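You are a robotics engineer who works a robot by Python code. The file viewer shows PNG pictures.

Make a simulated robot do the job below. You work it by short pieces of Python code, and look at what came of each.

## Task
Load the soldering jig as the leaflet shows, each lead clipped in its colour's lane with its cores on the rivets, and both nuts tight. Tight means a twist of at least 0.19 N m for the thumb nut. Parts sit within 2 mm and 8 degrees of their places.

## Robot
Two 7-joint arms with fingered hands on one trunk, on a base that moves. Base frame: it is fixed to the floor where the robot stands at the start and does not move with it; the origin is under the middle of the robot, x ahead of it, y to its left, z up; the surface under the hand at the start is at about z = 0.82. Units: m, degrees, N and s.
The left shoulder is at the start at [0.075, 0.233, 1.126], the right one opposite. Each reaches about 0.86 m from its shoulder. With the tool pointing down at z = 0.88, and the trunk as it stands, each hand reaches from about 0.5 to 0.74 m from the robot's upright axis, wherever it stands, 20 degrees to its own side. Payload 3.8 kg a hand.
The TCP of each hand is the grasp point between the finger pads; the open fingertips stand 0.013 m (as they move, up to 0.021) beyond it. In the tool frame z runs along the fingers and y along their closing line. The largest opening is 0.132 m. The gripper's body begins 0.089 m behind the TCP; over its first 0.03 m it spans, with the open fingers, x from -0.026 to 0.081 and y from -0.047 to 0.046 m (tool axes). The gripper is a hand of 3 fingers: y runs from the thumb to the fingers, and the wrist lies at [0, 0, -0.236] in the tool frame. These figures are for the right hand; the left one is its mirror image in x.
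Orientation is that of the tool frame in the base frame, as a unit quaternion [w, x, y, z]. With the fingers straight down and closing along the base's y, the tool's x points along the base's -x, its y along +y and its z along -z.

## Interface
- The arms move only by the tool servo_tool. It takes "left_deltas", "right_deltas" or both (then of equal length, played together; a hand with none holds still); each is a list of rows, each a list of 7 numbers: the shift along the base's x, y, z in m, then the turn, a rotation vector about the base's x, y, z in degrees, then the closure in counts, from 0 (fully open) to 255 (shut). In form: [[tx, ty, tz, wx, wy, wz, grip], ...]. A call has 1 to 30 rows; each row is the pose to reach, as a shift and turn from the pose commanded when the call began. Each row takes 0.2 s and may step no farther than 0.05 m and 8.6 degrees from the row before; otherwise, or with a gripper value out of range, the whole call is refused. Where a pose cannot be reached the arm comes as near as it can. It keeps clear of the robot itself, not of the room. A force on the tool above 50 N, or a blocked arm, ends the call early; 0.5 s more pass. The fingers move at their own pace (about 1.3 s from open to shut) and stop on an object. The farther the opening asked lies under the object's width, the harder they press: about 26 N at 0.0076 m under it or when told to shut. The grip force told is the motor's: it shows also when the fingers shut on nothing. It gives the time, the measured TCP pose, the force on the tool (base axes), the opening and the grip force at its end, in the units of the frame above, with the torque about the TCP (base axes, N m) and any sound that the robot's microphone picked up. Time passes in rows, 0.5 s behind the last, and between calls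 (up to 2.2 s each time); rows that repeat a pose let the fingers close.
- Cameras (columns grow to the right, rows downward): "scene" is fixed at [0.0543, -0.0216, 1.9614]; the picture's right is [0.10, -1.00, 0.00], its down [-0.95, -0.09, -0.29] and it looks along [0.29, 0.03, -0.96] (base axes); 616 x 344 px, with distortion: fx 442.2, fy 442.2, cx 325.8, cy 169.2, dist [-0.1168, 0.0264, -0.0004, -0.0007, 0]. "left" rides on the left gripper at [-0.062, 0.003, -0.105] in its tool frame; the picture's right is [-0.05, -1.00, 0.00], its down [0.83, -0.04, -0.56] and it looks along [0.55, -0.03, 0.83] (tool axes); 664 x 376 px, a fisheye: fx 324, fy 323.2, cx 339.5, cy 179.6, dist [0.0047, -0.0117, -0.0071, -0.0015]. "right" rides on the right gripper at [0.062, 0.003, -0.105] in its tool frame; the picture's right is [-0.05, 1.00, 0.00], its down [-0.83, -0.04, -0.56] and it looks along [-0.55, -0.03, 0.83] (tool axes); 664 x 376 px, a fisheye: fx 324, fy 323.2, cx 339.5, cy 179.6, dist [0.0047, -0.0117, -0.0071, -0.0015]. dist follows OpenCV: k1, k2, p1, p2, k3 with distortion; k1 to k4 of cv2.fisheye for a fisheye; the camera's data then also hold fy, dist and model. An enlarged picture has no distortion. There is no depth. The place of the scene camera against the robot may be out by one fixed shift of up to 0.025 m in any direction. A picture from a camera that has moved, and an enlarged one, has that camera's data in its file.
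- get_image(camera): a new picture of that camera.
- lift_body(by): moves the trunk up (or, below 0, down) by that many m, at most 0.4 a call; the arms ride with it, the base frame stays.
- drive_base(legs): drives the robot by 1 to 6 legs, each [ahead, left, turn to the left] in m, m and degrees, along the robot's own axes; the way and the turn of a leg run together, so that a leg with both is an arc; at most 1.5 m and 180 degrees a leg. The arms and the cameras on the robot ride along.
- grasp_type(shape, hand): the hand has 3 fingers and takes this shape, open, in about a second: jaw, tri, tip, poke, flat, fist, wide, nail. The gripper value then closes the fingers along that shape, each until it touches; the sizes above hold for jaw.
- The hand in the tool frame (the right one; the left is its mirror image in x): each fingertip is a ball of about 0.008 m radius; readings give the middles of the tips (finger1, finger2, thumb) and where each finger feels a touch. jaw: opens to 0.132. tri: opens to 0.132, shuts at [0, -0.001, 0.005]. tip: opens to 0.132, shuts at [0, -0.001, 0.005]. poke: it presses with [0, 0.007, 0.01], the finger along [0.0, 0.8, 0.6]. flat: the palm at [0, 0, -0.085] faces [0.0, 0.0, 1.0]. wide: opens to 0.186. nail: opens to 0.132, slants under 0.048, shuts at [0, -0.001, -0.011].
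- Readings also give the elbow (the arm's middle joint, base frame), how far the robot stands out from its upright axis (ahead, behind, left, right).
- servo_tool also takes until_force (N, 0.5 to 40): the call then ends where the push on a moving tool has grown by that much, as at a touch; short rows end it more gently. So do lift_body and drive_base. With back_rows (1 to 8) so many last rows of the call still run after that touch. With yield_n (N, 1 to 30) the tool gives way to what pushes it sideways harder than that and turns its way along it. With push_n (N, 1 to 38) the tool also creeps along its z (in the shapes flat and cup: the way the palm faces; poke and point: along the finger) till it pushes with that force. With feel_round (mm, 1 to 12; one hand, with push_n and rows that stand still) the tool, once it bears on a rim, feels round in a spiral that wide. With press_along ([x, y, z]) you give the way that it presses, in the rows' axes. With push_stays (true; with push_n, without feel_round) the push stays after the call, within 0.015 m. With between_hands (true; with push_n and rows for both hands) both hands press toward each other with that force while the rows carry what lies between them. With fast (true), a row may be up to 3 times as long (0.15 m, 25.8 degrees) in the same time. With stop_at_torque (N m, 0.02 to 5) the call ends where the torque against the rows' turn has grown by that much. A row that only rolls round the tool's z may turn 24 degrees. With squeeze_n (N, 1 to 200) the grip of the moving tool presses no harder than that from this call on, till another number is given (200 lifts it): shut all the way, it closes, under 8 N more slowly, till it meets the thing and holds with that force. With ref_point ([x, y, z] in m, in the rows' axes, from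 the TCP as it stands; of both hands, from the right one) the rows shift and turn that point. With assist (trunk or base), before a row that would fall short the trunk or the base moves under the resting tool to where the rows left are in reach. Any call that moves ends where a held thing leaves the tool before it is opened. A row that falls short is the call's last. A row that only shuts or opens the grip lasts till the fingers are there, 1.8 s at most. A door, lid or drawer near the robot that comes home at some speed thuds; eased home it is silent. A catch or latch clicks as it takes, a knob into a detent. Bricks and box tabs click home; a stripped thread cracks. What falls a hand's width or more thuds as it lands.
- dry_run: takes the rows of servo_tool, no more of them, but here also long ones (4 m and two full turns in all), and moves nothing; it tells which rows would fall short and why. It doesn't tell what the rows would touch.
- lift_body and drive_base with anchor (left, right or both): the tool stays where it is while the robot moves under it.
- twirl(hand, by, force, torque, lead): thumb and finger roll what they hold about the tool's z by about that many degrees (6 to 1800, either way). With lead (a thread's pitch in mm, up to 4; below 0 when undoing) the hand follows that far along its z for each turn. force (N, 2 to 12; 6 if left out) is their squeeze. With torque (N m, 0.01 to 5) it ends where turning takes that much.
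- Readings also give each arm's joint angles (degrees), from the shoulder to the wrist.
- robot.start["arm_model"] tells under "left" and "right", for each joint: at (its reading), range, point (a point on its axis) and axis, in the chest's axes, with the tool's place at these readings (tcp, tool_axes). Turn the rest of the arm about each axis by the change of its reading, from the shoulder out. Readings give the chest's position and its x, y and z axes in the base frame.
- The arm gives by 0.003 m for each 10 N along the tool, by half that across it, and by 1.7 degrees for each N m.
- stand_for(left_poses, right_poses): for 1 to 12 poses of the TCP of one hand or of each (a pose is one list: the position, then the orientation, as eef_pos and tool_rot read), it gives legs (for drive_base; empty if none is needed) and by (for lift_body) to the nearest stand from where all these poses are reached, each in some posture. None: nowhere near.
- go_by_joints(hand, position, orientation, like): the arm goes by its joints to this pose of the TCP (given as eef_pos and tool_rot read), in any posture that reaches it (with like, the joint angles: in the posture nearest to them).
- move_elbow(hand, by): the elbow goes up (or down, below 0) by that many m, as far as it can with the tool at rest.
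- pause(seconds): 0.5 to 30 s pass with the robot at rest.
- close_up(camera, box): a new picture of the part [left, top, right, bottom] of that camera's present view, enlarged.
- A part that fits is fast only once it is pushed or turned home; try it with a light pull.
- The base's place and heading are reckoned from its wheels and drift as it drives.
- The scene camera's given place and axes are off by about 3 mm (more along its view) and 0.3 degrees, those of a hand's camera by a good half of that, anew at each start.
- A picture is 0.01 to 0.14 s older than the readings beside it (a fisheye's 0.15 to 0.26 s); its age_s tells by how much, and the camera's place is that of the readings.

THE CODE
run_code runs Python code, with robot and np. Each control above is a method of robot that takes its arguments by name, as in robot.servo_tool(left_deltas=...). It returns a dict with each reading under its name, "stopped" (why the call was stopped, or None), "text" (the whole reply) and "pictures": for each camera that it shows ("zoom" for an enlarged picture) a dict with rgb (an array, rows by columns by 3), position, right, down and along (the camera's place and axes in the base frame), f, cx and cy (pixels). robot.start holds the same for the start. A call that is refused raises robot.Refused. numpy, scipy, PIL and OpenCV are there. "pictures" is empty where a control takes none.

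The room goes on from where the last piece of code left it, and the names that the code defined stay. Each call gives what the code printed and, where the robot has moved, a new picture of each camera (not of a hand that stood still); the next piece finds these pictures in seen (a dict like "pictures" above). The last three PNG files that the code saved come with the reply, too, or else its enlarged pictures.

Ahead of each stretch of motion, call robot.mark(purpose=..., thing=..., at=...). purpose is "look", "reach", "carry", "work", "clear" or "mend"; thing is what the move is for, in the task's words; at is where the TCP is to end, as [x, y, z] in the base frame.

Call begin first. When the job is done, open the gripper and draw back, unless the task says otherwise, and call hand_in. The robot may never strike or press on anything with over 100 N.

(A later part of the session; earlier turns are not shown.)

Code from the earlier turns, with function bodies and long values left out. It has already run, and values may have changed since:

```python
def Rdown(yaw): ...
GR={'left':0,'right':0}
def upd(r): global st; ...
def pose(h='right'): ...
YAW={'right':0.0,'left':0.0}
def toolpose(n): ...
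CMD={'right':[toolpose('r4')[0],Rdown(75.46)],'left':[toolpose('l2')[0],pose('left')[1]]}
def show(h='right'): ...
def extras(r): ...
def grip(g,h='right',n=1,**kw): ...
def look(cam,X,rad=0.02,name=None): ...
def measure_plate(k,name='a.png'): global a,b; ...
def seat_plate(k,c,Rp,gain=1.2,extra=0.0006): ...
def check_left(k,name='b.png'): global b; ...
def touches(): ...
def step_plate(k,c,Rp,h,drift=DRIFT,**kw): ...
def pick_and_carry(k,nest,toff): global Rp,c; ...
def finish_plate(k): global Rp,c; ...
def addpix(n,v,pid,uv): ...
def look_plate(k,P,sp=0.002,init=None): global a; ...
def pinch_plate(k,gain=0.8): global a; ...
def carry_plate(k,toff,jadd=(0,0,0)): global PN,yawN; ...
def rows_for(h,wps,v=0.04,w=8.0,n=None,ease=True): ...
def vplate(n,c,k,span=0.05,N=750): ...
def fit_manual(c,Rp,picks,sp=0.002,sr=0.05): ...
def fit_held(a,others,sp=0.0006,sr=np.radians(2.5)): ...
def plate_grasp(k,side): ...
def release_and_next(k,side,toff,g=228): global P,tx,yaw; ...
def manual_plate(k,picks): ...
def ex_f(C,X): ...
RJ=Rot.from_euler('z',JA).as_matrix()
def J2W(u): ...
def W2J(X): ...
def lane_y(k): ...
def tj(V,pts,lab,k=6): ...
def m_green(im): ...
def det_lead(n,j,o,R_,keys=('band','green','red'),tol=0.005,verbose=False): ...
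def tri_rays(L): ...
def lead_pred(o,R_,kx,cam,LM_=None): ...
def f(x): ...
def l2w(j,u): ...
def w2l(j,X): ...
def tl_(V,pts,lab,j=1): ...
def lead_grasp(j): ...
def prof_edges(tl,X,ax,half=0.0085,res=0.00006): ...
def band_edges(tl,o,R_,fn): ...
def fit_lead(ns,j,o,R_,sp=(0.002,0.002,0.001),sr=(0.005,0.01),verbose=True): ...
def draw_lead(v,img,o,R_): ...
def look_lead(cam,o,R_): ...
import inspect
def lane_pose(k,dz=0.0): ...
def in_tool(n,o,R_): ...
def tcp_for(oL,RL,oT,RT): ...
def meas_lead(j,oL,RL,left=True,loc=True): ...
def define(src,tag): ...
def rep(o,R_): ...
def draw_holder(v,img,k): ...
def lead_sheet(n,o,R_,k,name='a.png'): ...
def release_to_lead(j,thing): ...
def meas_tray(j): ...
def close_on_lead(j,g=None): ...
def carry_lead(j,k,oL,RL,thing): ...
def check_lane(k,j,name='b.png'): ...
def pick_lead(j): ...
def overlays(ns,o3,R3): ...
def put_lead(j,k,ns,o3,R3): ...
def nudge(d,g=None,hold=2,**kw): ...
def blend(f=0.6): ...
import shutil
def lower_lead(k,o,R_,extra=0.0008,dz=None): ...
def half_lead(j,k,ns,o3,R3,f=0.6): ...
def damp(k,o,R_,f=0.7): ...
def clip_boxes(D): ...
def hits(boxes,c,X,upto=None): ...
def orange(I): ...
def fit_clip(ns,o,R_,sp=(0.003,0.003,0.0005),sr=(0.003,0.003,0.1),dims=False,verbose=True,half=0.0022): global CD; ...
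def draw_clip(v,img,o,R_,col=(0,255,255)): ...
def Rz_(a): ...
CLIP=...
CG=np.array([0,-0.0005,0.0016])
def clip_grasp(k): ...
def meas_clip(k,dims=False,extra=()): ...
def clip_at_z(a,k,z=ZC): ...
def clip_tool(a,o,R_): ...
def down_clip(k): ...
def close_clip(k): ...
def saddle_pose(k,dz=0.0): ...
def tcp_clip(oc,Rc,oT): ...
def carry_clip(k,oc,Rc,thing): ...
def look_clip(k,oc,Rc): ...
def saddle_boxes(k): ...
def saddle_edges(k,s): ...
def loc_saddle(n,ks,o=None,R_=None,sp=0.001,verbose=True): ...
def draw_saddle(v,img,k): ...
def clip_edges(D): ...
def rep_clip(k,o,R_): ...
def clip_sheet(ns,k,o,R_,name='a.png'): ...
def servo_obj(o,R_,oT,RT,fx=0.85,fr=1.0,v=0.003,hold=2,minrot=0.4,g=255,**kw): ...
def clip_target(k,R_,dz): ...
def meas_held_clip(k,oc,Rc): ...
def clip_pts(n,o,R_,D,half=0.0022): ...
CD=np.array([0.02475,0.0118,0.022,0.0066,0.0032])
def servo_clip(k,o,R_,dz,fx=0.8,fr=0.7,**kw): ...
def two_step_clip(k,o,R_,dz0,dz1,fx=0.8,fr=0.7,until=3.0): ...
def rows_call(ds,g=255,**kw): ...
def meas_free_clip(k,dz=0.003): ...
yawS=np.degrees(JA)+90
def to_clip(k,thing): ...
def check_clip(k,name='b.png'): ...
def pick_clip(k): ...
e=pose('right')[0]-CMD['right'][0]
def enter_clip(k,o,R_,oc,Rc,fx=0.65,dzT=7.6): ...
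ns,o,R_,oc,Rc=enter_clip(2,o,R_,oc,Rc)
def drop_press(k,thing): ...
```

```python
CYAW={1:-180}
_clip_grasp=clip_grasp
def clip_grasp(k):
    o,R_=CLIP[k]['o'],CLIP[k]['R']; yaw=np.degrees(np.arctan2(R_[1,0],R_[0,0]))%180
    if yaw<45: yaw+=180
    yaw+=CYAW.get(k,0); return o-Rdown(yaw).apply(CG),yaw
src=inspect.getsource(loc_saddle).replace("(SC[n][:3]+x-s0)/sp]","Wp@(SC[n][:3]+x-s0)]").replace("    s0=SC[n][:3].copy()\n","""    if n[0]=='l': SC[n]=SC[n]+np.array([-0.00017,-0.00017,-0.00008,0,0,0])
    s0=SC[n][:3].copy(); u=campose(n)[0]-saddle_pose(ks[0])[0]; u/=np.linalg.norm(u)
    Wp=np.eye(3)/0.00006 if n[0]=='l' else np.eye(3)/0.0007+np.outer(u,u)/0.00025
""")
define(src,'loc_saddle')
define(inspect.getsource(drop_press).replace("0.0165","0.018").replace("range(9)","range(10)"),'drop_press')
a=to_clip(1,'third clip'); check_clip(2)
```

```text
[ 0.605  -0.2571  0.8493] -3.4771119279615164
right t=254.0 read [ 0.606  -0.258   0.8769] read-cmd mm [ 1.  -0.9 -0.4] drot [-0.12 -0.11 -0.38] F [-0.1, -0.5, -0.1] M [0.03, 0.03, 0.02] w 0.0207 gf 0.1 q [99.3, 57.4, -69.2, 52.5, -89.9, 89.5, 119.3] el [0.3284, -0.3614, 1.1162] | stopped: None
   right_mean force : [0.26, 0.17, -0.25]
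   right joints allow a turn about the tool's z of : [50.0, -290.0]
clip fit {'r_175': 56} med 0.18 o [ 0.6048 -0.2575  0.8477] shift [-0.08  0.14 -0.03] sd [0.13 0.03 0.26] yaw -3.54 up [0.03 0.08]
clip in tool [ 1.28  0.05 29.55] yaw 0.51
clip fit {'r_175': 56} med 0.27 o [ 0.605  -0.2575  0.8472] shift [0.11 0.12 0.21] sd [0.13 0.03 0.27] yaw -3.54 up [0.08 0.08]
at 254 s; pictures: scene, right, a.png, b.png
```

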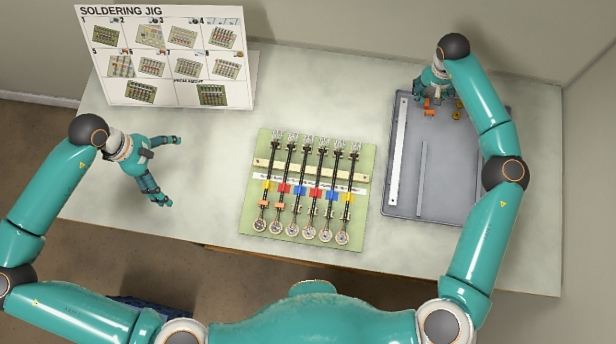

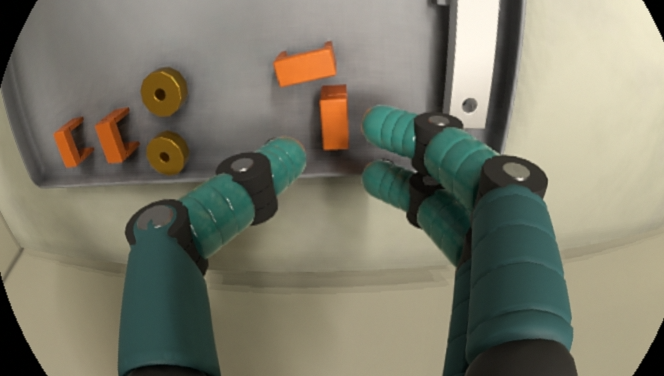

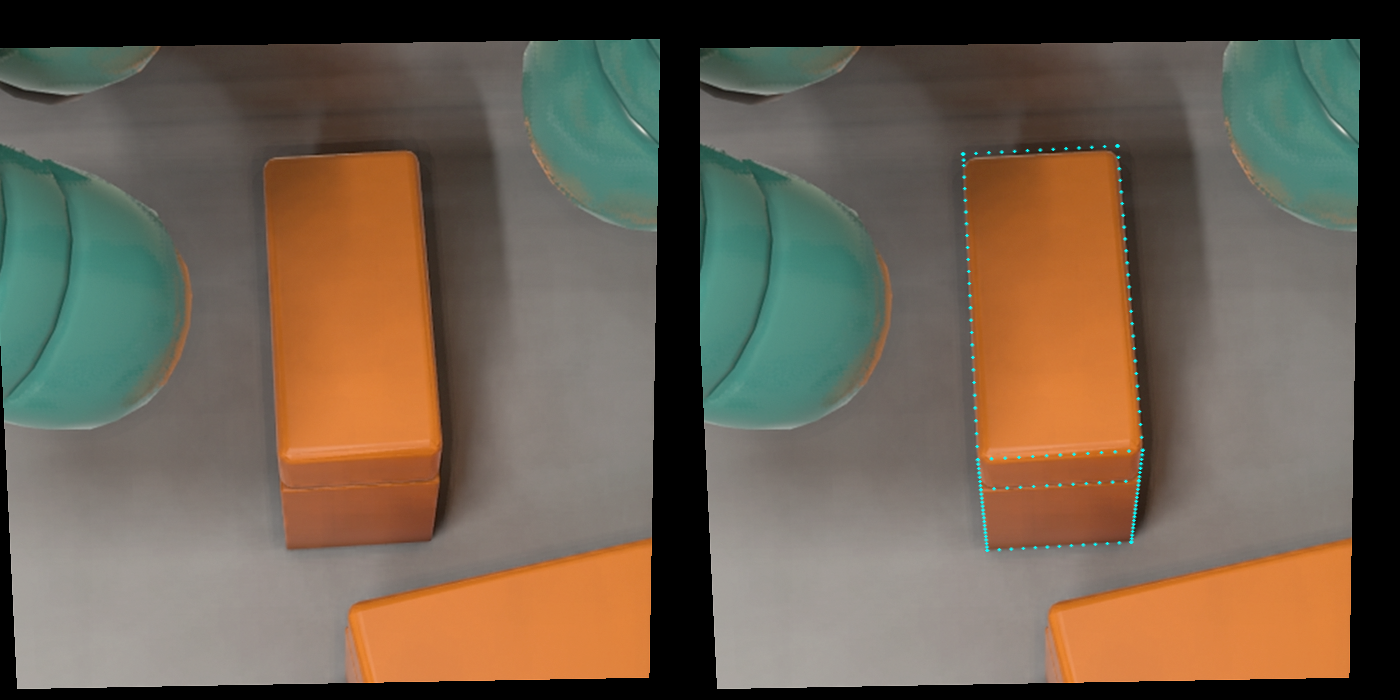

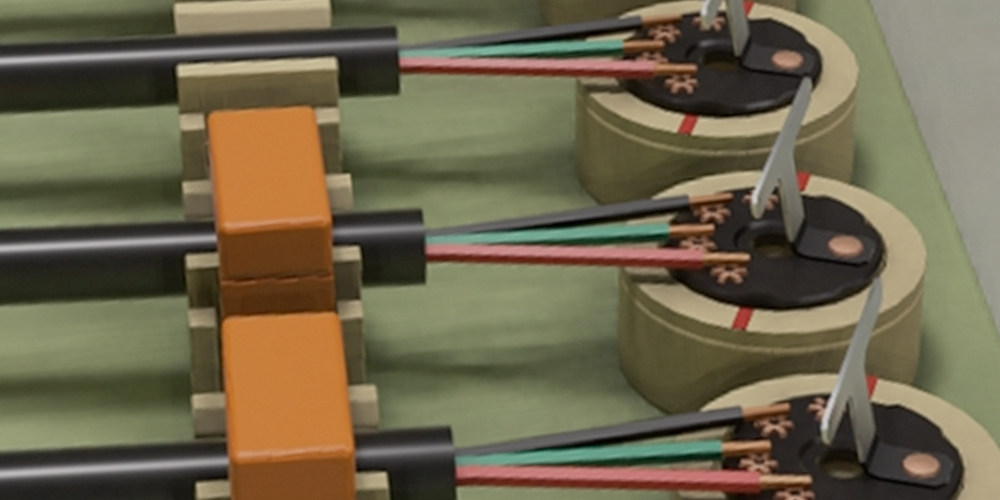

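```python
nutA=look('right',np.array([[0.580,-0.343,0.835],[0.615,-0.354,0.835]]),0.018); barA=look('right',np.array([[0.60,-0.193,0.84],[0.56,-0.19,0.84]]),0.02)
oc,Rc=pick_clip(1)
carry_clip(3,oc,Rc,'third clip')
ns,o,R_,oc,Rc=meas_held_clip(3,oc,Rc)
```

```text
right t=255.5 read [ 0.604  -0.2557  0.8486] read-cmd mm [-1.1  1.3 -0.2] drot [-0.23  0.01 -0.56] F [-0.6, -0.4, -0.4] M [0.02, -0.01, 0.01] w 0.0207 gf 0.0 q [96.6, 56.7, -69.5, 52.9, -90.3, 86.6, 119.6] el [0.3233, -0.3609, 1.098] | stopped: None
   right_mean force : [-0.36, 0.32, 0.0]
   right joints allow a turn about the tool's z of : [50.0, -290.0]
clip fit {'r_179': 62} med 0.23 o [ 0.6049 -0.2564  0.8479] shift [-0.13  1.14  0.92] sd [0.14 0.03 0.26] yaw -3.48 up [0.16 0.07]
clip in tool [-0.85 -0.55  1.  ] yaw 0.48 up [-0.2   0.27]
right t=256.6 read [ 0.6041 -0.2559  0.8489] read-cmd mm [-1.   1.1  0.1] drot [-0.23 -0.11 -0.56] F [-0.5, 0.1, 0.1] M [0.02, -0.01, 0.01] w 0.0079 gf 7.1 q [96.7, 56.8, -69.5, 52.9, -90.3, 86.7, 119.6] el [0.3238, -0.3647, 1.1011] | stopped: None
   right_mean force : [0.16, -0.44, 0.23]
   right_touch : [[0.0112, 0.006, 0.0052], [-0.0113, 0.0062, 0.0053], [0.0006, -0.007, 0.0035]]
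   right joints allow a turn about the tool's z of : [50.0, -290.0]
   tips [[0.0117, 0.012, 0.0059], [-0.0119, 0.0113, 0.0046], [-0.0007, -0.0128, 0.0038]]
clip fit {'r_180': 56} med 0.26 o [ 0.605  -0.2572  0.8478] shift [ 0.09 -0.8  -0.09] sd [0.13 0.04 0.22] yaw -4.29 up [0.49 0.88]
clip in tool [-0.76 -1.15  1.42] yaw 1.29 up [-0.56  1.1 ]
clip heading at hover 86.41948916191183 [0.2763 0.0664 0.8821]
right t=260.8 read [0.2767 0.0672 0.884 ] read-cmd mm [0.4 0.8 1.9] drot [-0.08  0.08 -0.51] F [0.7, 0.2, 0.8] M [0.01, 0.03, 0.01] w 0.0083 gf 7.3 q [107.5, 33.6, -72.1, 110.6, -90.8, 91.4, 111.0] el [0.3487, -0.2237, 1.1091] | stopped: None
   right_mean force : [0.09, 0.09, -0.12]
   right_touch : [[0.01, 0.0059, 0.0057], [-0.0108, 0.0062, 0.0056], [-0.0005, -0.006, 0.0039]]
   right joints allow a turn about the tool's z of : [60.0, -280.0]
saddle loc r_181 49 pts, moved [ 0.26 -0.66 -0.51] total [ 0.26 -0.66 -0.51] med 0.08 mm
saddle loc l_182 28 pts, moved [-0.36  0.01 -0.03] total [-0.27 -0.31 -0.27] med 0.12 mm
clip fit {'r_181': 43, 'l_182': 42} med 0.50 o [0.2776 0.0681 0.8815] shift [-0.29  0.22 -1.1 ] sd [0.04 0.06 0.06] yaw 87.67 up [-2.03 -0.32]
clip vs home (jig mm): top [ 0.    1.01 21.3 ] foot [ 0.77  1.18 21.31] yaw 1.25 lean x,y [-2.   -0.45]
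clip in tool [-1.33 -0.27  1.51] yaw 0.55 up [0.38 2.02]
at 261 s; pictures: scene, right, a.png
```

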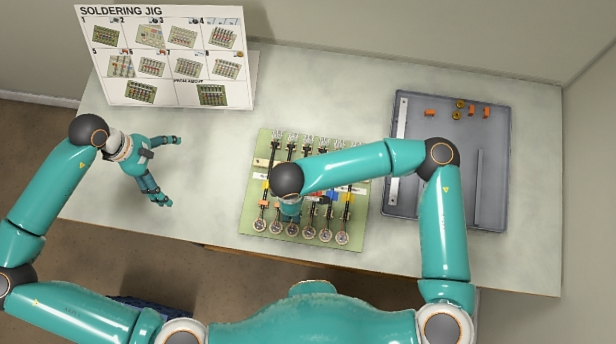

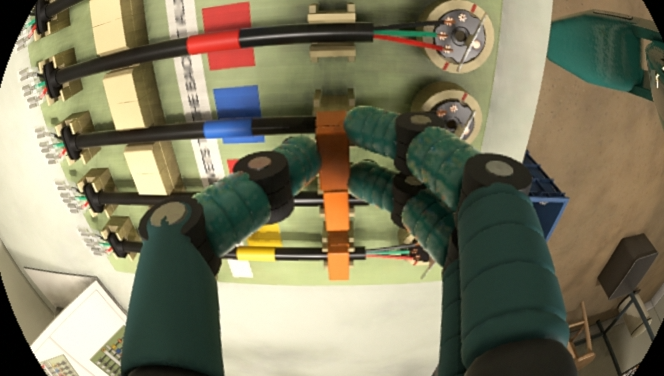

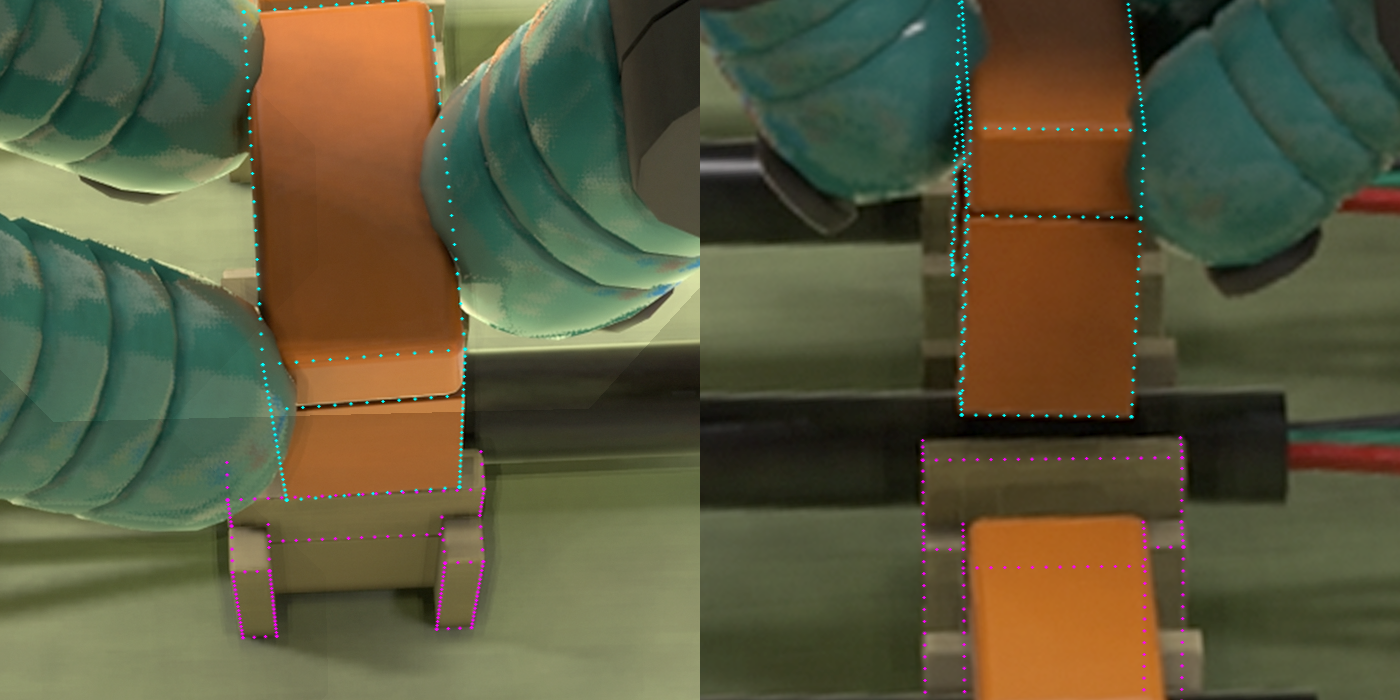

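```python
def stage1(k,o,R_,oc,Rc):
    e=pose('right')[0]-CMD['right'][0]
    two_step_clip(k,o-e*[0.3,0.3,0.5],R_,0.0185,0.0127,fr=0.8)
    return meas_held_clip(k,oc,Rc)
ns,o,R_,oc,Rc=stage1(3,o,R_,oc,Rc)
```

```text
servo shift [ 0.05 -0.68 -7.62] rot [ 0.    1.62 -0.99]
right t=262.2 read [0.2768 0.0648 0.8743] read-cmd mm [ 0.4 -0.9 -0.2] drot [-0.07  0.22 -0.52] F [0.3, -1.7, 0.3] M [0.01, -0.01, -0.02] w 0.0083 gf 7.2 q [106.3, 33.4, -72.3, 109.4, -90.3, 90.9, 110.5] el [0.3473, -0.2247, 1.1051] | stopped: None
   right_mean force : [0.43, -0.41, -0.06]
   right_touch : [[0.0113, 0.0054, 0.0047], [-0.0109, 0.0064, 0.005], [-0.0002, -0.006, 0.0032]]
   right joints allow a turn about the tool's z of : [60.0, -280.0]
saddle loc r_183 38 pts, moved [-0.26  0.66  0.23] total [-0.26  0.66  0.23] med 0.12 mm
saddle loc l_184 25 pts, moved [-0.59  0.02 -0.05] total [-0.49 -0.31 -0.29] med 0.15 mm
clip fit {'r_183': 44, 'l_184': 58} med 0.68 o [0.2768 0.0675 0.8731] shift [-0.33  1.36  0.37] sd [0.04 0.06 0.07] yaw 86.36 up [-0.46  0.67]
clip vs home (jig mm): top [-0.78  0.28 12.96] foot [-0.58  0.04 12.96] yaw -0.06 lean x,y [-0.5   0.64]
clip in tool [-1.27 -0.3   1.45] yaw 0.96 up [-0.36  2.18]
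at 262 s; pictures: scene, right, a.png
```

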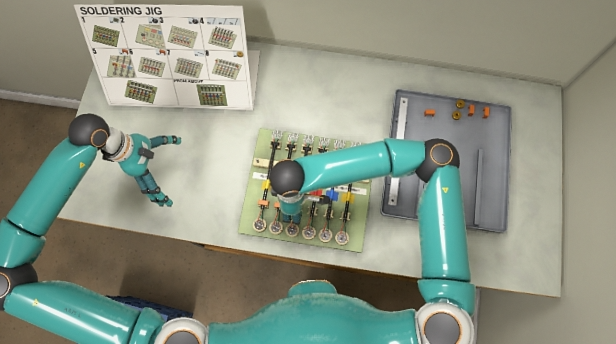

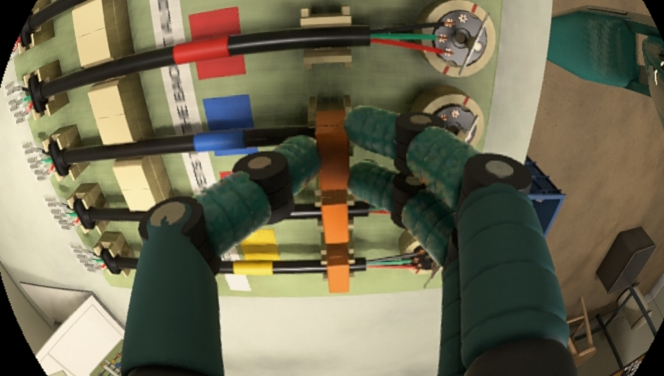

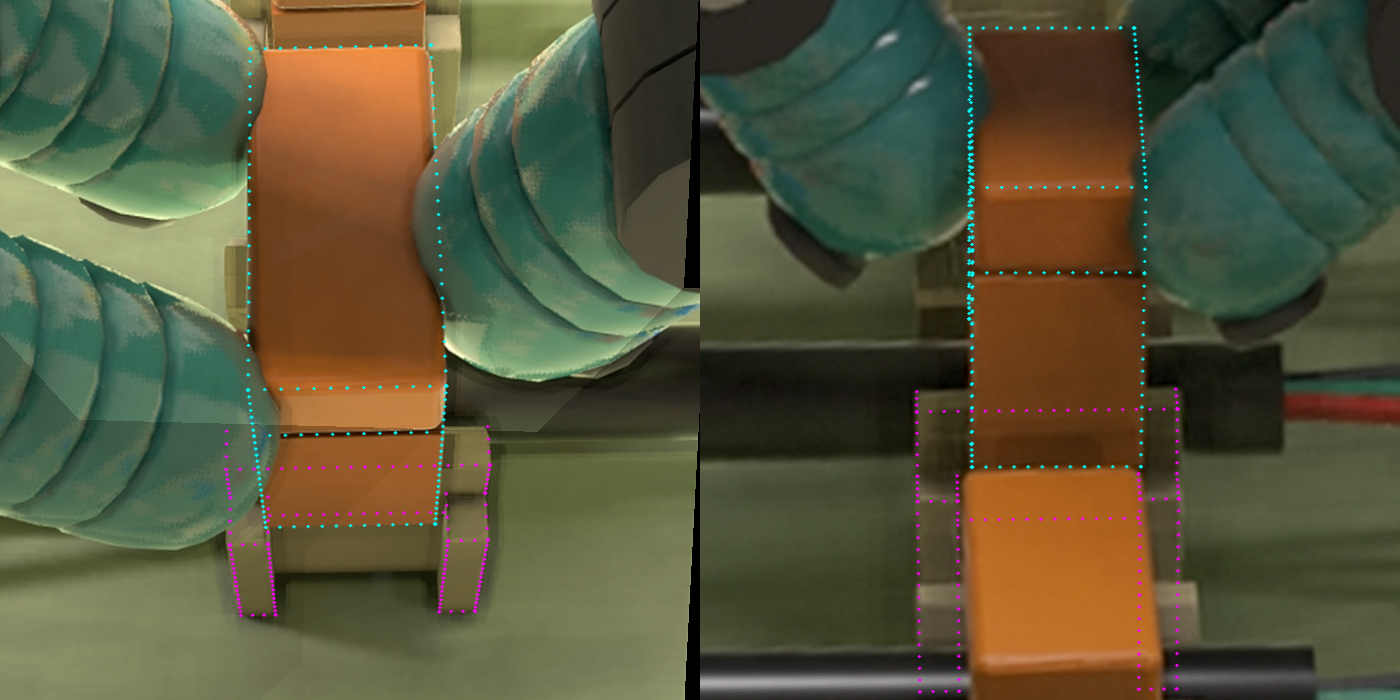

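```python
ns,o,R_,oc,Rc=enter_clip(3,o,R_,oc,Rc,fx=0.55)
```

```text
right t=263.9 read [0.2775 0.0654 0.8713] read-cmd mm [ 0.8 -0.3  2.2] drot [-0.07  0.22 -0.52] F [0.3, -0.1, 3.0] M [0.02, 0.04, -0.03] w 0.0083 gf 7.2 q [106.0, 33.5, -72.5, 109.6, -90.6, 90.7, 110.5] el [0.349, -0.2283, 1.1006] | stopped: stopped in row 6 (right hand): the force on the tool changed by as much as was asked; the commanded pose now lies on the row's line, as far along as the tool got
   right_touch : [[0.0104, 0.0053, 0.0062], [-0.0116, 0.0051, 0.0047], [0.0006, -0.006, 0.0041]]
   right joints allow a turn about the tool's z of : [60.0, -280.0]
   stopped in row 6 (right hand) : the force on the tool changed by as much as was asked; the commanded pose now lies on the row's line, as far along as the tool got
saddle loc r_185 36 pts, moved [-0.47 -0.18 -0.13] total [-0.47 -0.18 -0.13] med 0.12 mm
saddle loc l_186 21 pts, moved [-0.39  0.02 -0.04] total [-0.29 -0.31 -0.28] med 0.10 mm
clip fit {'r_185': 41, 'l_186': 77} med 0.51 o [0.2769 0.0668 0.8708] shift [-0.87  0.14  0.93] sd [0.04 0.06 0.07] yaw 86.36 up [ 0.49 -0.03]
clip vs home (jig mm): top [-0.55 -0.38 10.58] foot [-0.74 -0.38 10.58] yaw -0.06 lean x,y [0.5 0. ]
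clip in tool [-1.17 -0.46  0.92] yaw 0.95 up [0.28 1.16]
at 264 s; pictures: scene, right, a.png
```

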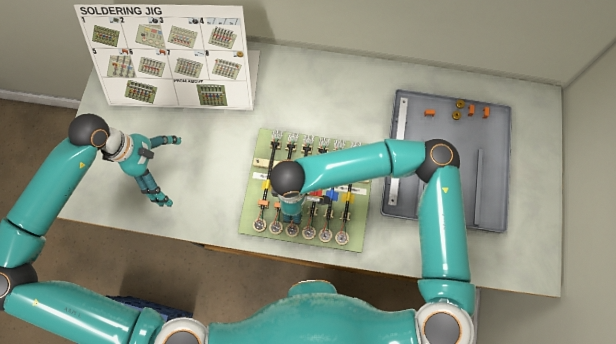

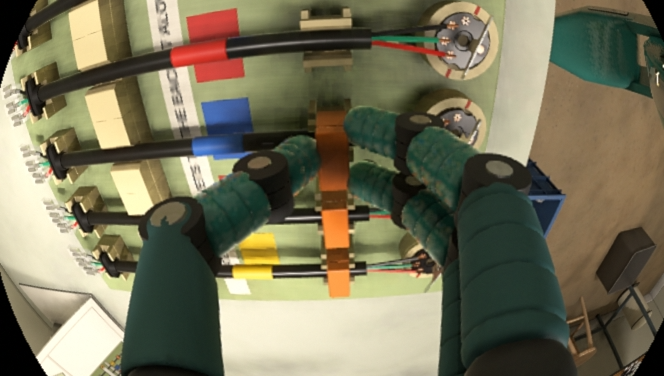

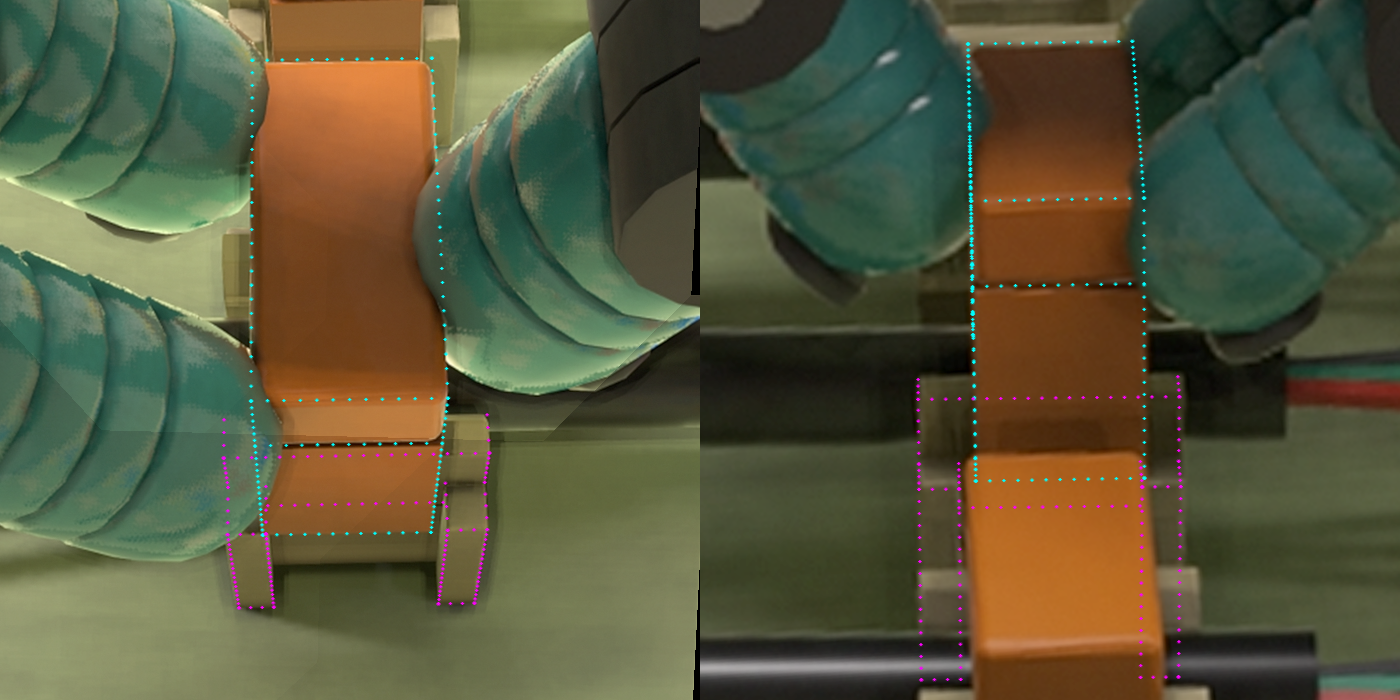

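```python
r=rows_call([[0.3,0.1,1.3],[0.6,0.2,1.3],[0.6,0.2,1.0],[0.6,0.2,0],[0.6,0.2,-1.2],[0.6,0.2,-2.4],[0.6,0.2,-3.0],[0.6,0.2,-3.0],[0.6,0.2,-3.0]],until_force=6.0)
ns,o,R_,oc,Rc=meas_held_clip(3,oc,Rc)
```

```text
right t=265.9 read [0.2774 0.0658 0.8683] read-cmd mm [ 0.1 -0.1  0. ] drot [-0.07  0.22 -0.52] F [-0.1, 0.4, -0.6] M [0.02, 0.0, -0.01] w 0.0084 gf 6.6 q [105.8, 33.3, -72.7, 109.3, -91.0, 90.5, 110.3] el [0.3464, -0.2272, 1.1022] | stopped: None
   right_mean force : [-0.17, -0.74, -0.31]
   right_touch : [[0.0118, 0.0061, 0.0048], [-0.0107, 0.0063, 0.0051], [-0.0005, -0.0054, 0.0043]]
   right joints allow a turn about the tool's z of : [60.0, -280.0]
saddle loc r_187 31 pts, moved [-0.07  0.51  0.2 ] total [-0.07  0.51  0.2 ] med 0.11 mm
saddle loc l_188 22 pts, moved [-0.45  0.01 -0.03] total [-0.36 -0.31 -0.27] med 0.18 mm
clip fit {'r_187': 46, 'l_188': 59} med 0.65 o [0.2776 0.0673 0.8676] shift [-0.31  0.4   0.28] sd [0.04 0.06 0.07] yaw 86.46 up [0.08 0.49]
clip vs home (jig mm): top [0.05 0.21 7.45] foot [0.03 0.02 7.45] yaw 0.04 lean x,y [0.05 0.49]
clip in tool [-1.36 -0.41  1.55] yaw 0.81 up [-0.25  1.63]
at 266 s; pictures: scene, a.png
```

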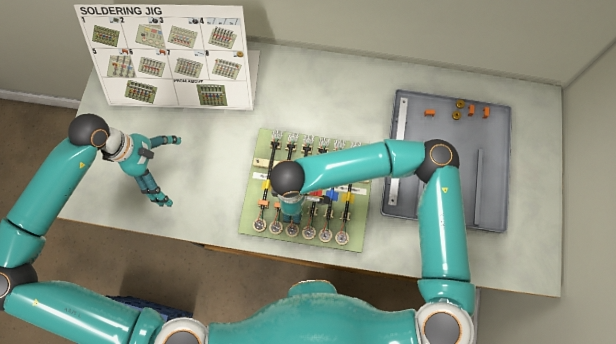

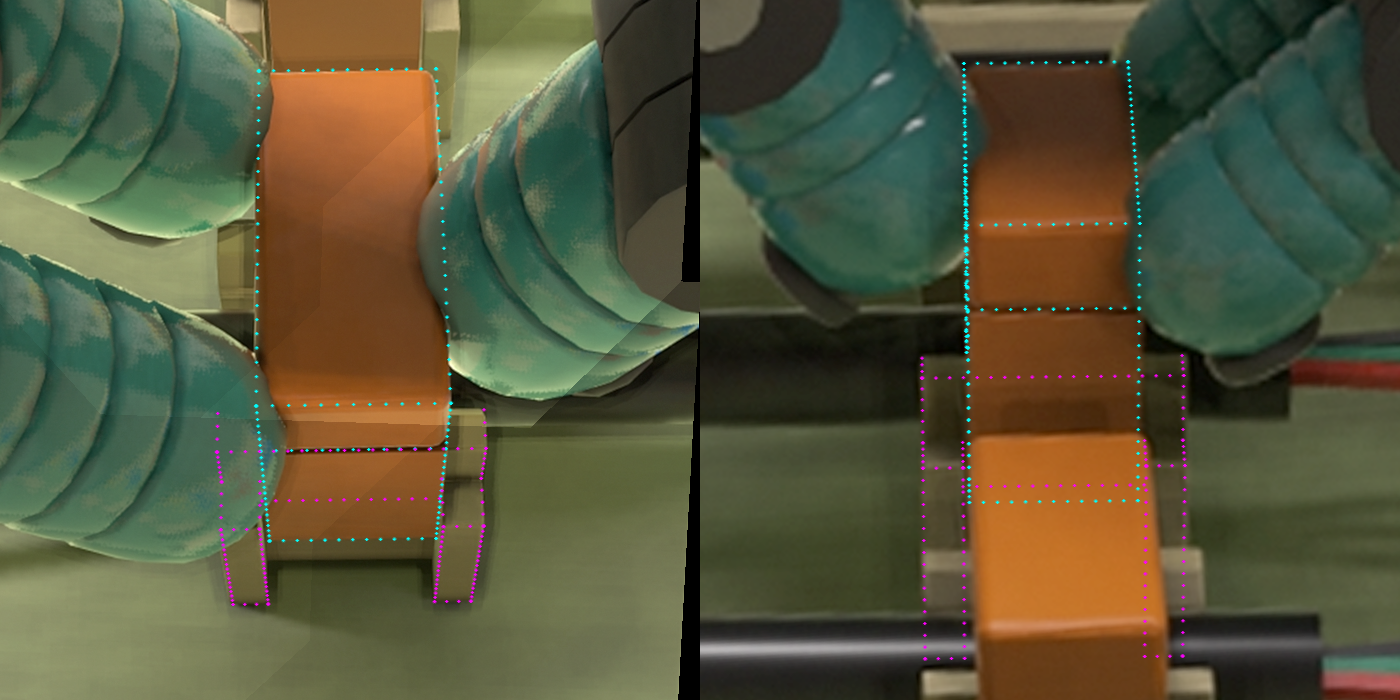

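```python
r=drop_press(3,'third clip'); assert 'snap' in str(r.get('heard'))
shutil.copy('a.png','c.png')
a=to_clip(3,'fourth clip'); check_clip(3)
```

```text
right t=267.0 read [0.2774 0.066  0.8684] read-cmd mm [0.1 0.1 0.1] drot [-0.07  0.06 -0.53] F [-0.1, 0.2, 0.2] M [-0.02, 0.02, -0.03] w 0.0152 gf 0.0 q [105.8, 33.3, -72.7, 109.3, -91.0, 90.5, 110.3] el [0.3496, -0.227, 1.1024] | stopped: None
   right_mean force : [0.16, -0.11, 0.16]
   right joints allow a turn about the tool's z of : [60.0, -280.0]
   tips [[0.0114, 0.0171, 0.0056], [-0.0119, 0.0152, 0.0046], [-0.0009, -0.0165, 0.0041]]
saddle loc r_189 32 pts, moved [-0.02  0.46  0.14] total [-0.02  0.46  0.14] med 0.10 mm
saddle loc l_190 24 pts, moved [-0.47  0.01 -0.02] total [-0.38 -0.32 -0.26] med 0.15 mm
clip fit {'r_189': 62, 'l_190': 81} med 0.60 o [0.2774 0.0671 0.8606] shift [-0.11 -0.01  0.46] sd [0.03 0.06 0.07] yaw 86.15 up [-0.03  0.05]
clip vs home (jig mm): top [-0.11 -0.02  0.46] foot [-0.09 -0.04  0.46] yaw -0.27 lean x,y [-0.04  0.05]
clip in tool [-0.96 -0.36  8.63] yaw 1.11 up [0.11 1.72]
right t=269.2 read [0.2781 0.0681 0.8773] read-cmd mm [ 0.6  1.6 -0.3] drot [-0.08  0.08 -0.48] F [-0.1, -0.4, -0.3] M [0.0, 0.03, -0.04] w 0.0 gf 6.7 q [106.9, 33.4, -72.4, 110.3, -91.3, 91.1, 112.4] el [0.3452, -0.2249, 1.1108] | stopped: None
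   right joints allow a turn about the tool's z of : [60.0, -280.0]
right t=271.3 read [0.2775 0.0669 0.8738] read-cmd mm [ 0.   0.4 12.2] drot [ 0.    0.   -0.39] F [1.7, -0.6, 0.4] M [-0.05, -0.03, 0.01] w 0.0 gf 7.2 q [106.6, 33.2, -72.7, 110.3, -91.9, 90.9, 112.4] el [0.3475, -0.2235, 1.1071] | stopped: stopped in row 8 (right hand): the force on the tool changed by as much as was asked; the commanded pose now lies on the row's line, as far along as the tool got
   right joints allow a turn about the tool's z of : [60.0, -280.0]
   heard : snap
   stopped in row 8 (right hand) : the force on the tool changed by as much as was asked; the commanded pose now lies on the row's line, as far along as the tool got
[ 0.577  -0.2674  0.8493] 96.01018416512396
right t=274.8 read [ 0.5747 -0.2659  0.8767] read-cmd mm [-2.3  1.5 -0.6] drot [-0.15 -0.17 -0.31] F [-0.5, -0.1, -0.5] M [0.02, 0.01, 0.01] w 0.0192 gf 0.0 q [96.7, 64.6, -67.9, 66.0, -88.8, 89.5, 26.1] el [0.3105, -0.4008, 1.1146] | stopped: None
   right_mean force : [-0.26, -0.12, -0.37]
   right joints allow a turn about the tool's z of : [140.0, -190.0]
clip fit {'r_191': 96} med 0.14 o [ 0.5773 -0.2671  0.8476] shift [-0.21  0.22 -0.09] sd [0.02 0.11 0.25] yaw 95.76 up [ 0.01 -0.07]
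clip in tool [ 1.92 -2.63 29.71] yaw 0.59
clip fit {'r_191': 95} med 0.22 o [ 0.5773 -0.267   0.8472] shift [-0.21  0.38  0.2 ] sd [0.02 0.11 0.25] yaw 95.78 up [ 0.03 -0.04]
at 275 s; pictures: scene, right, c.png, a.png, b.png
```

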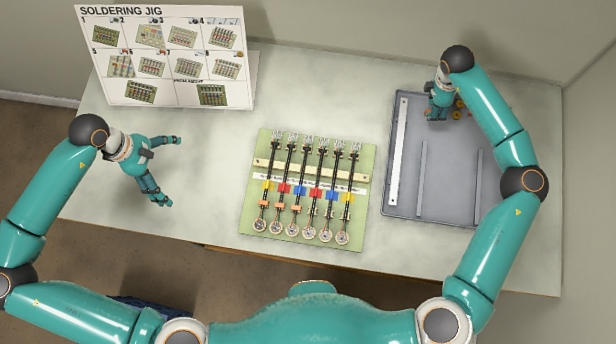

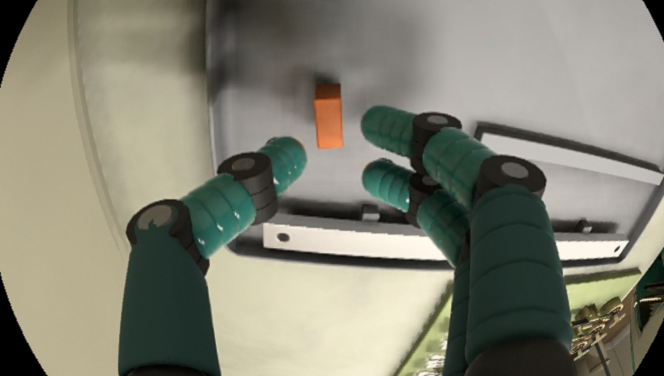

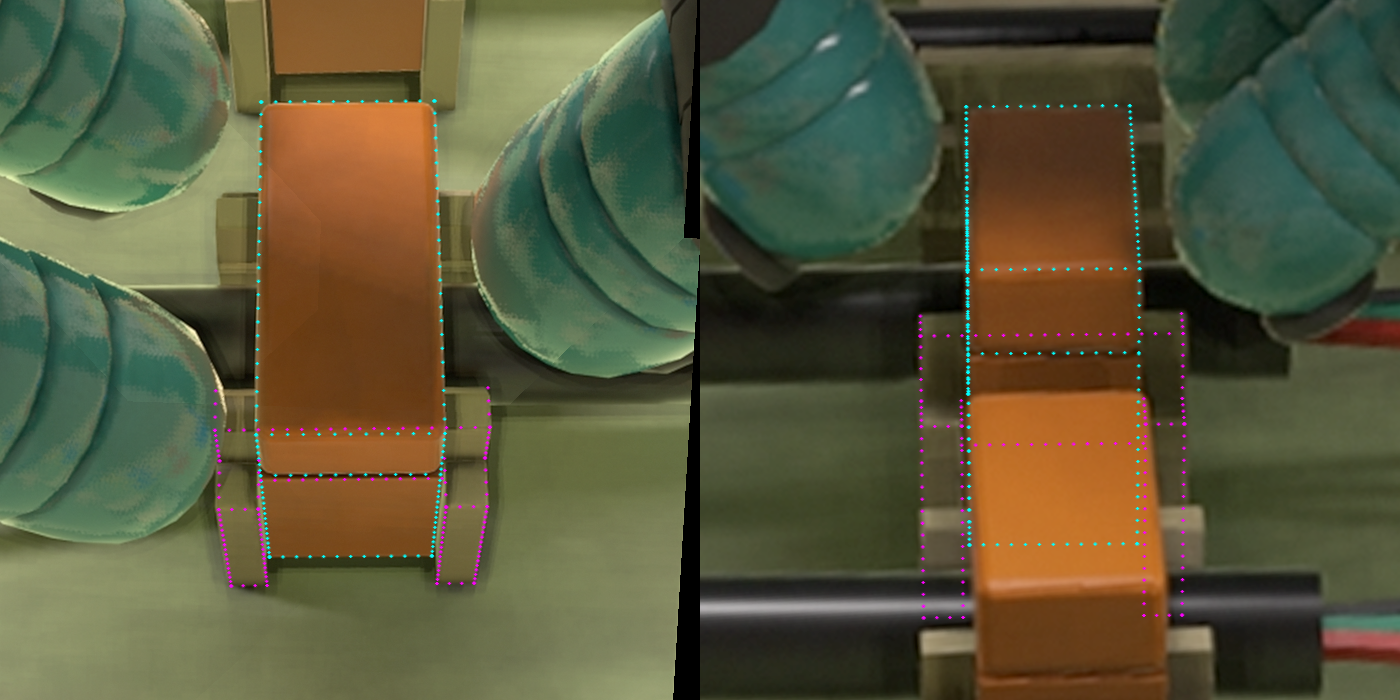

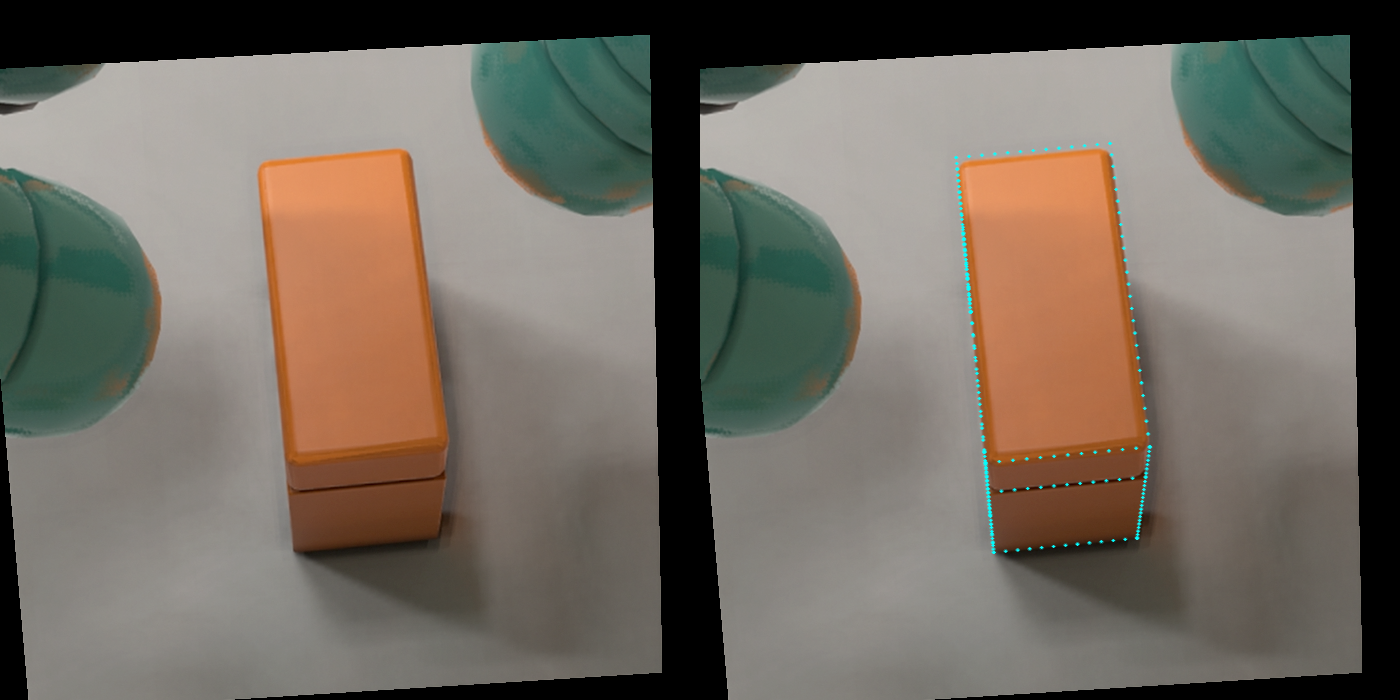

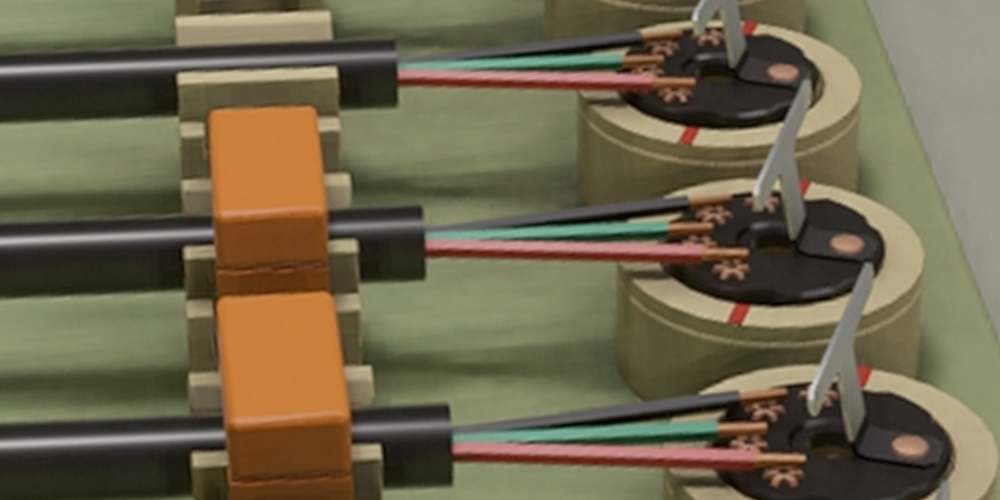

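```python
barB=look('right',np.array([[0.61,-0.193,0.84],[0.54,-0.19,0.83],[0.31,-0.175,0.84]]),0.02)
oc,Rc=pick_clip(3)
carry_clip(4,oc,Rc,'fourth clip')
ns,o,R_,oc,Rc=meas_held_clip(4,oc,Rc)
```

```text
right t=276.3 read [ 0.5763 -0.2676  0.8478] read-cmd mm [-0.5 -0.6 -1. ] drot [-0.15 -0.17 -0.55] F [0.3, 0.0, 0.0] M [-0.01, -0.04, 0.03] w 0.0192 gf 0.0 q [94.4, 63.5, -68.3, 64.9, -89.7, 86.7, 25.4] el [0.3098, -0.4019, 1.1042] | stopped: None
   right_mean force : [-0.01, -0.09, -0.06]
   right joints allow a turn about the tool's z of : [140.0, -190.0]
clip fit {'r_194': 57} med 0.24 o [ 0.5766 -0.2675  0.8464] shift [-0.7  -0.52 -0.59] sd [0.03 0.15 0.28] yaw 95.74 up [ 0.06 -0.17]
clip in tool [-0.04 -0.73  2.14] yaw 0.58 up [-0.02  0.19]
right t=277.6 read [ 0.5763 -0.2676  0.848 ] read-cmd mm [-0.5 -0.6 -0.8] drot [-0.15 -0.17 -0.55] F [0.0, -0.7, -0.2] M [0.01, -0.01, -0.02] w 0.0075 gf 6.8 q [94.4, 63.5, -68.3, 64.9, -89.7, 86.7, 25.4] el [0.3098, -0.4019, 1.1042] | stopped: None
   right_mean force : [-0.05, -0.01, 0.47]
   right_touch : [[0.0105, 0.0046, 0.0046], [-0.0125, 0.0057, 0.0051], [-0.0003, -0.0059, 0.0041]]
   right joints allow a turn about the tool's z of : [140.0, -190.0]
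   tips [[0.0124, 0.0107, 0.0059], [-0.012, 0.012, 0.0047], [0.0, -0.0127, 0.0037]]
clip fit {'r_195': 60} med 0.26 o [ 0.5762 -0.2676  0.8467] shift [-0.39 -0.07  0.33] sd [0.04 0.15 0.27] yaw 98.15 up [-0.34 -0.49]
clip in tool [-0.06 -0.34  2.01] yaw -1.84 up [0.25 0.62]
clip heading at hover 86.41948916191184 [0.2746 0.0252 0.8827]
right t=281.3 read [0.275  0.0258 0.8837] read-cmd mm [0.4 0.6 1. ] drot [-0.16  0.01 -0.48] F [-0.1, 0.3, -0.3] M [0.0, 0.01, -0.01] w 0.0074 gf 6.8 q [105.0, 40.4, -71.1, 118.0, -90.5, 91.3, 114.3] el [0.3486, -0.2663, 1.1103] | stopped: None
   right_mean force : [-0.16, 0.06, -0.09]
   right_touch : [[0.0106, 0.005, 0.0047], [-0.0124, 0.0053, 0.005], [0.0001, -0.0063, 0.0036]]
   right joints allow a turn about the tool's z of : [50.0, -280.0]
saddle loc r_196 49 pts, moved [ 0.05 -0.01 -0.17] total [ 0.05 -0.01 -0.17] med 0.09 mm
saddle loc l_197 30 pts, moved [-0.5  -0.01  0.01] total [-0.41 -0.33 -0.23] med 0.12 mm
clip fit {'r_196': 43, 'l_197': 44} med 0.59 o [0.2753 0.0264 0.8804] shift [-0.08  0.6  -1.31] sd [0.04 0.06 0.07] yaw 87.37 up [-1.55 -0.68]
clip vs home (jig mm): top [ 0.29  1.26 20.2 ] foot [ 0.87  1.56 20.21] yaw 0.95 lean x,y [-1.5  -0.78]
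clip in tool [-0.57 -0.42  2.82] yaw -2.27 up [0.77 1.65]
at 281 s; pictures: scene, right, a.png
```

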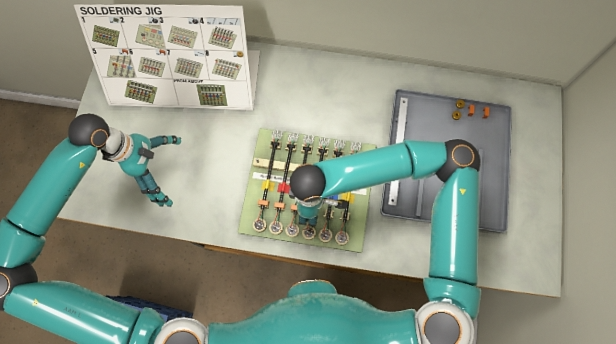

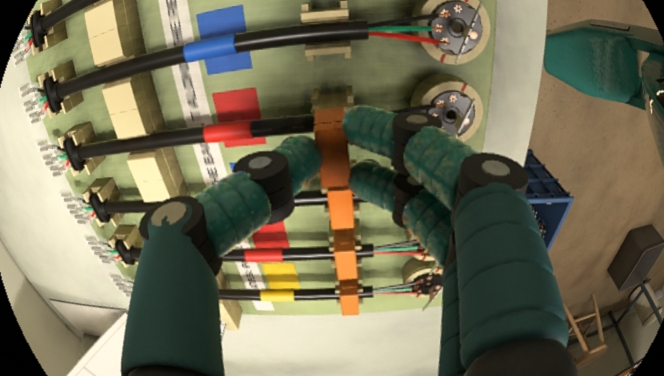

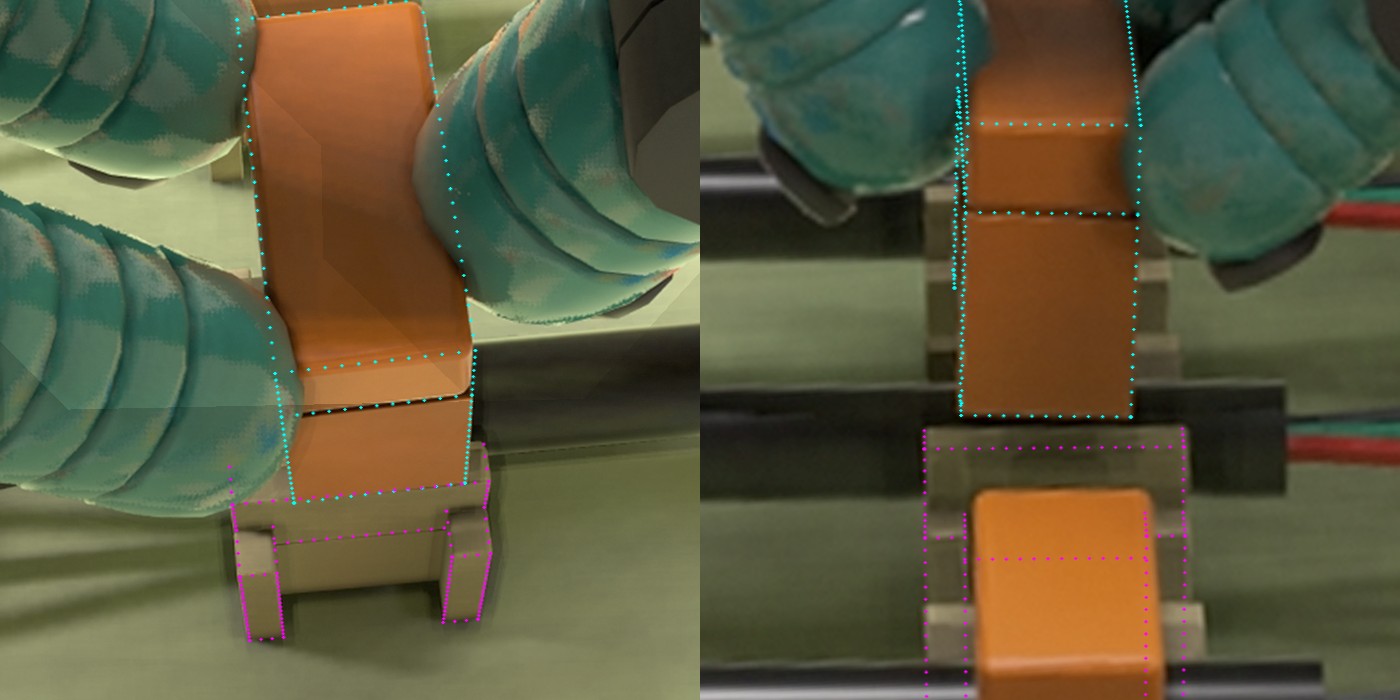

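```python
ns,o,R_,oc,Rc=stage1(4,o,R_,oc,Rc)
```

```text
servo shift [-0.14 -0.81 -6.97] rot [-0.54  1.24 -0.75]
right t=282.7 read [0.2742 0.0239 0.8746] read-cmd mm [-0.2 -0.5 -1.1] drot [-0.01 -0.19 -0.33] F [-0.7, -0.4, 0.6] M [0.02, 0.02, -0.01] w 0.0074 gf 7.0 q [104.1, 40.3, -71.6, 117.2, -90.5, 91.0, 114.3] el [0.3457, -0.2682, 1.1079] | stopped: None
   right_mean force : [0.17, 0.21, -0.41]
   right_touch : [[0.0109, 0.0042, 0.0052], [-0.0125, 0.0054, 0.0057], [-0.0008, -0.0057, 0.0039]]
   right joints allow a turn about the tool's z of : [60.0, -280.0]
saddle loc r_198 36 pts, moved [-0.03  0.33  0.08] total [-0.03  0.33  0.08] med 0.10 mm
saddle loc l_199 24 pts, moved [-0.41 -0.    0.  ] total [-0.31 -0.33 -0.24] med 0.12 mm
clip fit {'r_198': 45, 'l_199': 52} med 0.53 o [0.2755 0.0248 0.8721] shift [0.85 0.39 0.35] sd [0.05 0.06 0.07] yaw 86.45 up [-0.33  0.19]
clip vs home (jig mm): top [ 0.59 -0.37 11.93] foot [ 0.73 -0.43 11.94] yaw 0.03 lean x,y [-0.35  0.17]
clip in tool [-0.69 -0.49  3.09] yaw -2.23 up [0.3  1.57]
at 283 s; pictures: scene, right, a.png
```

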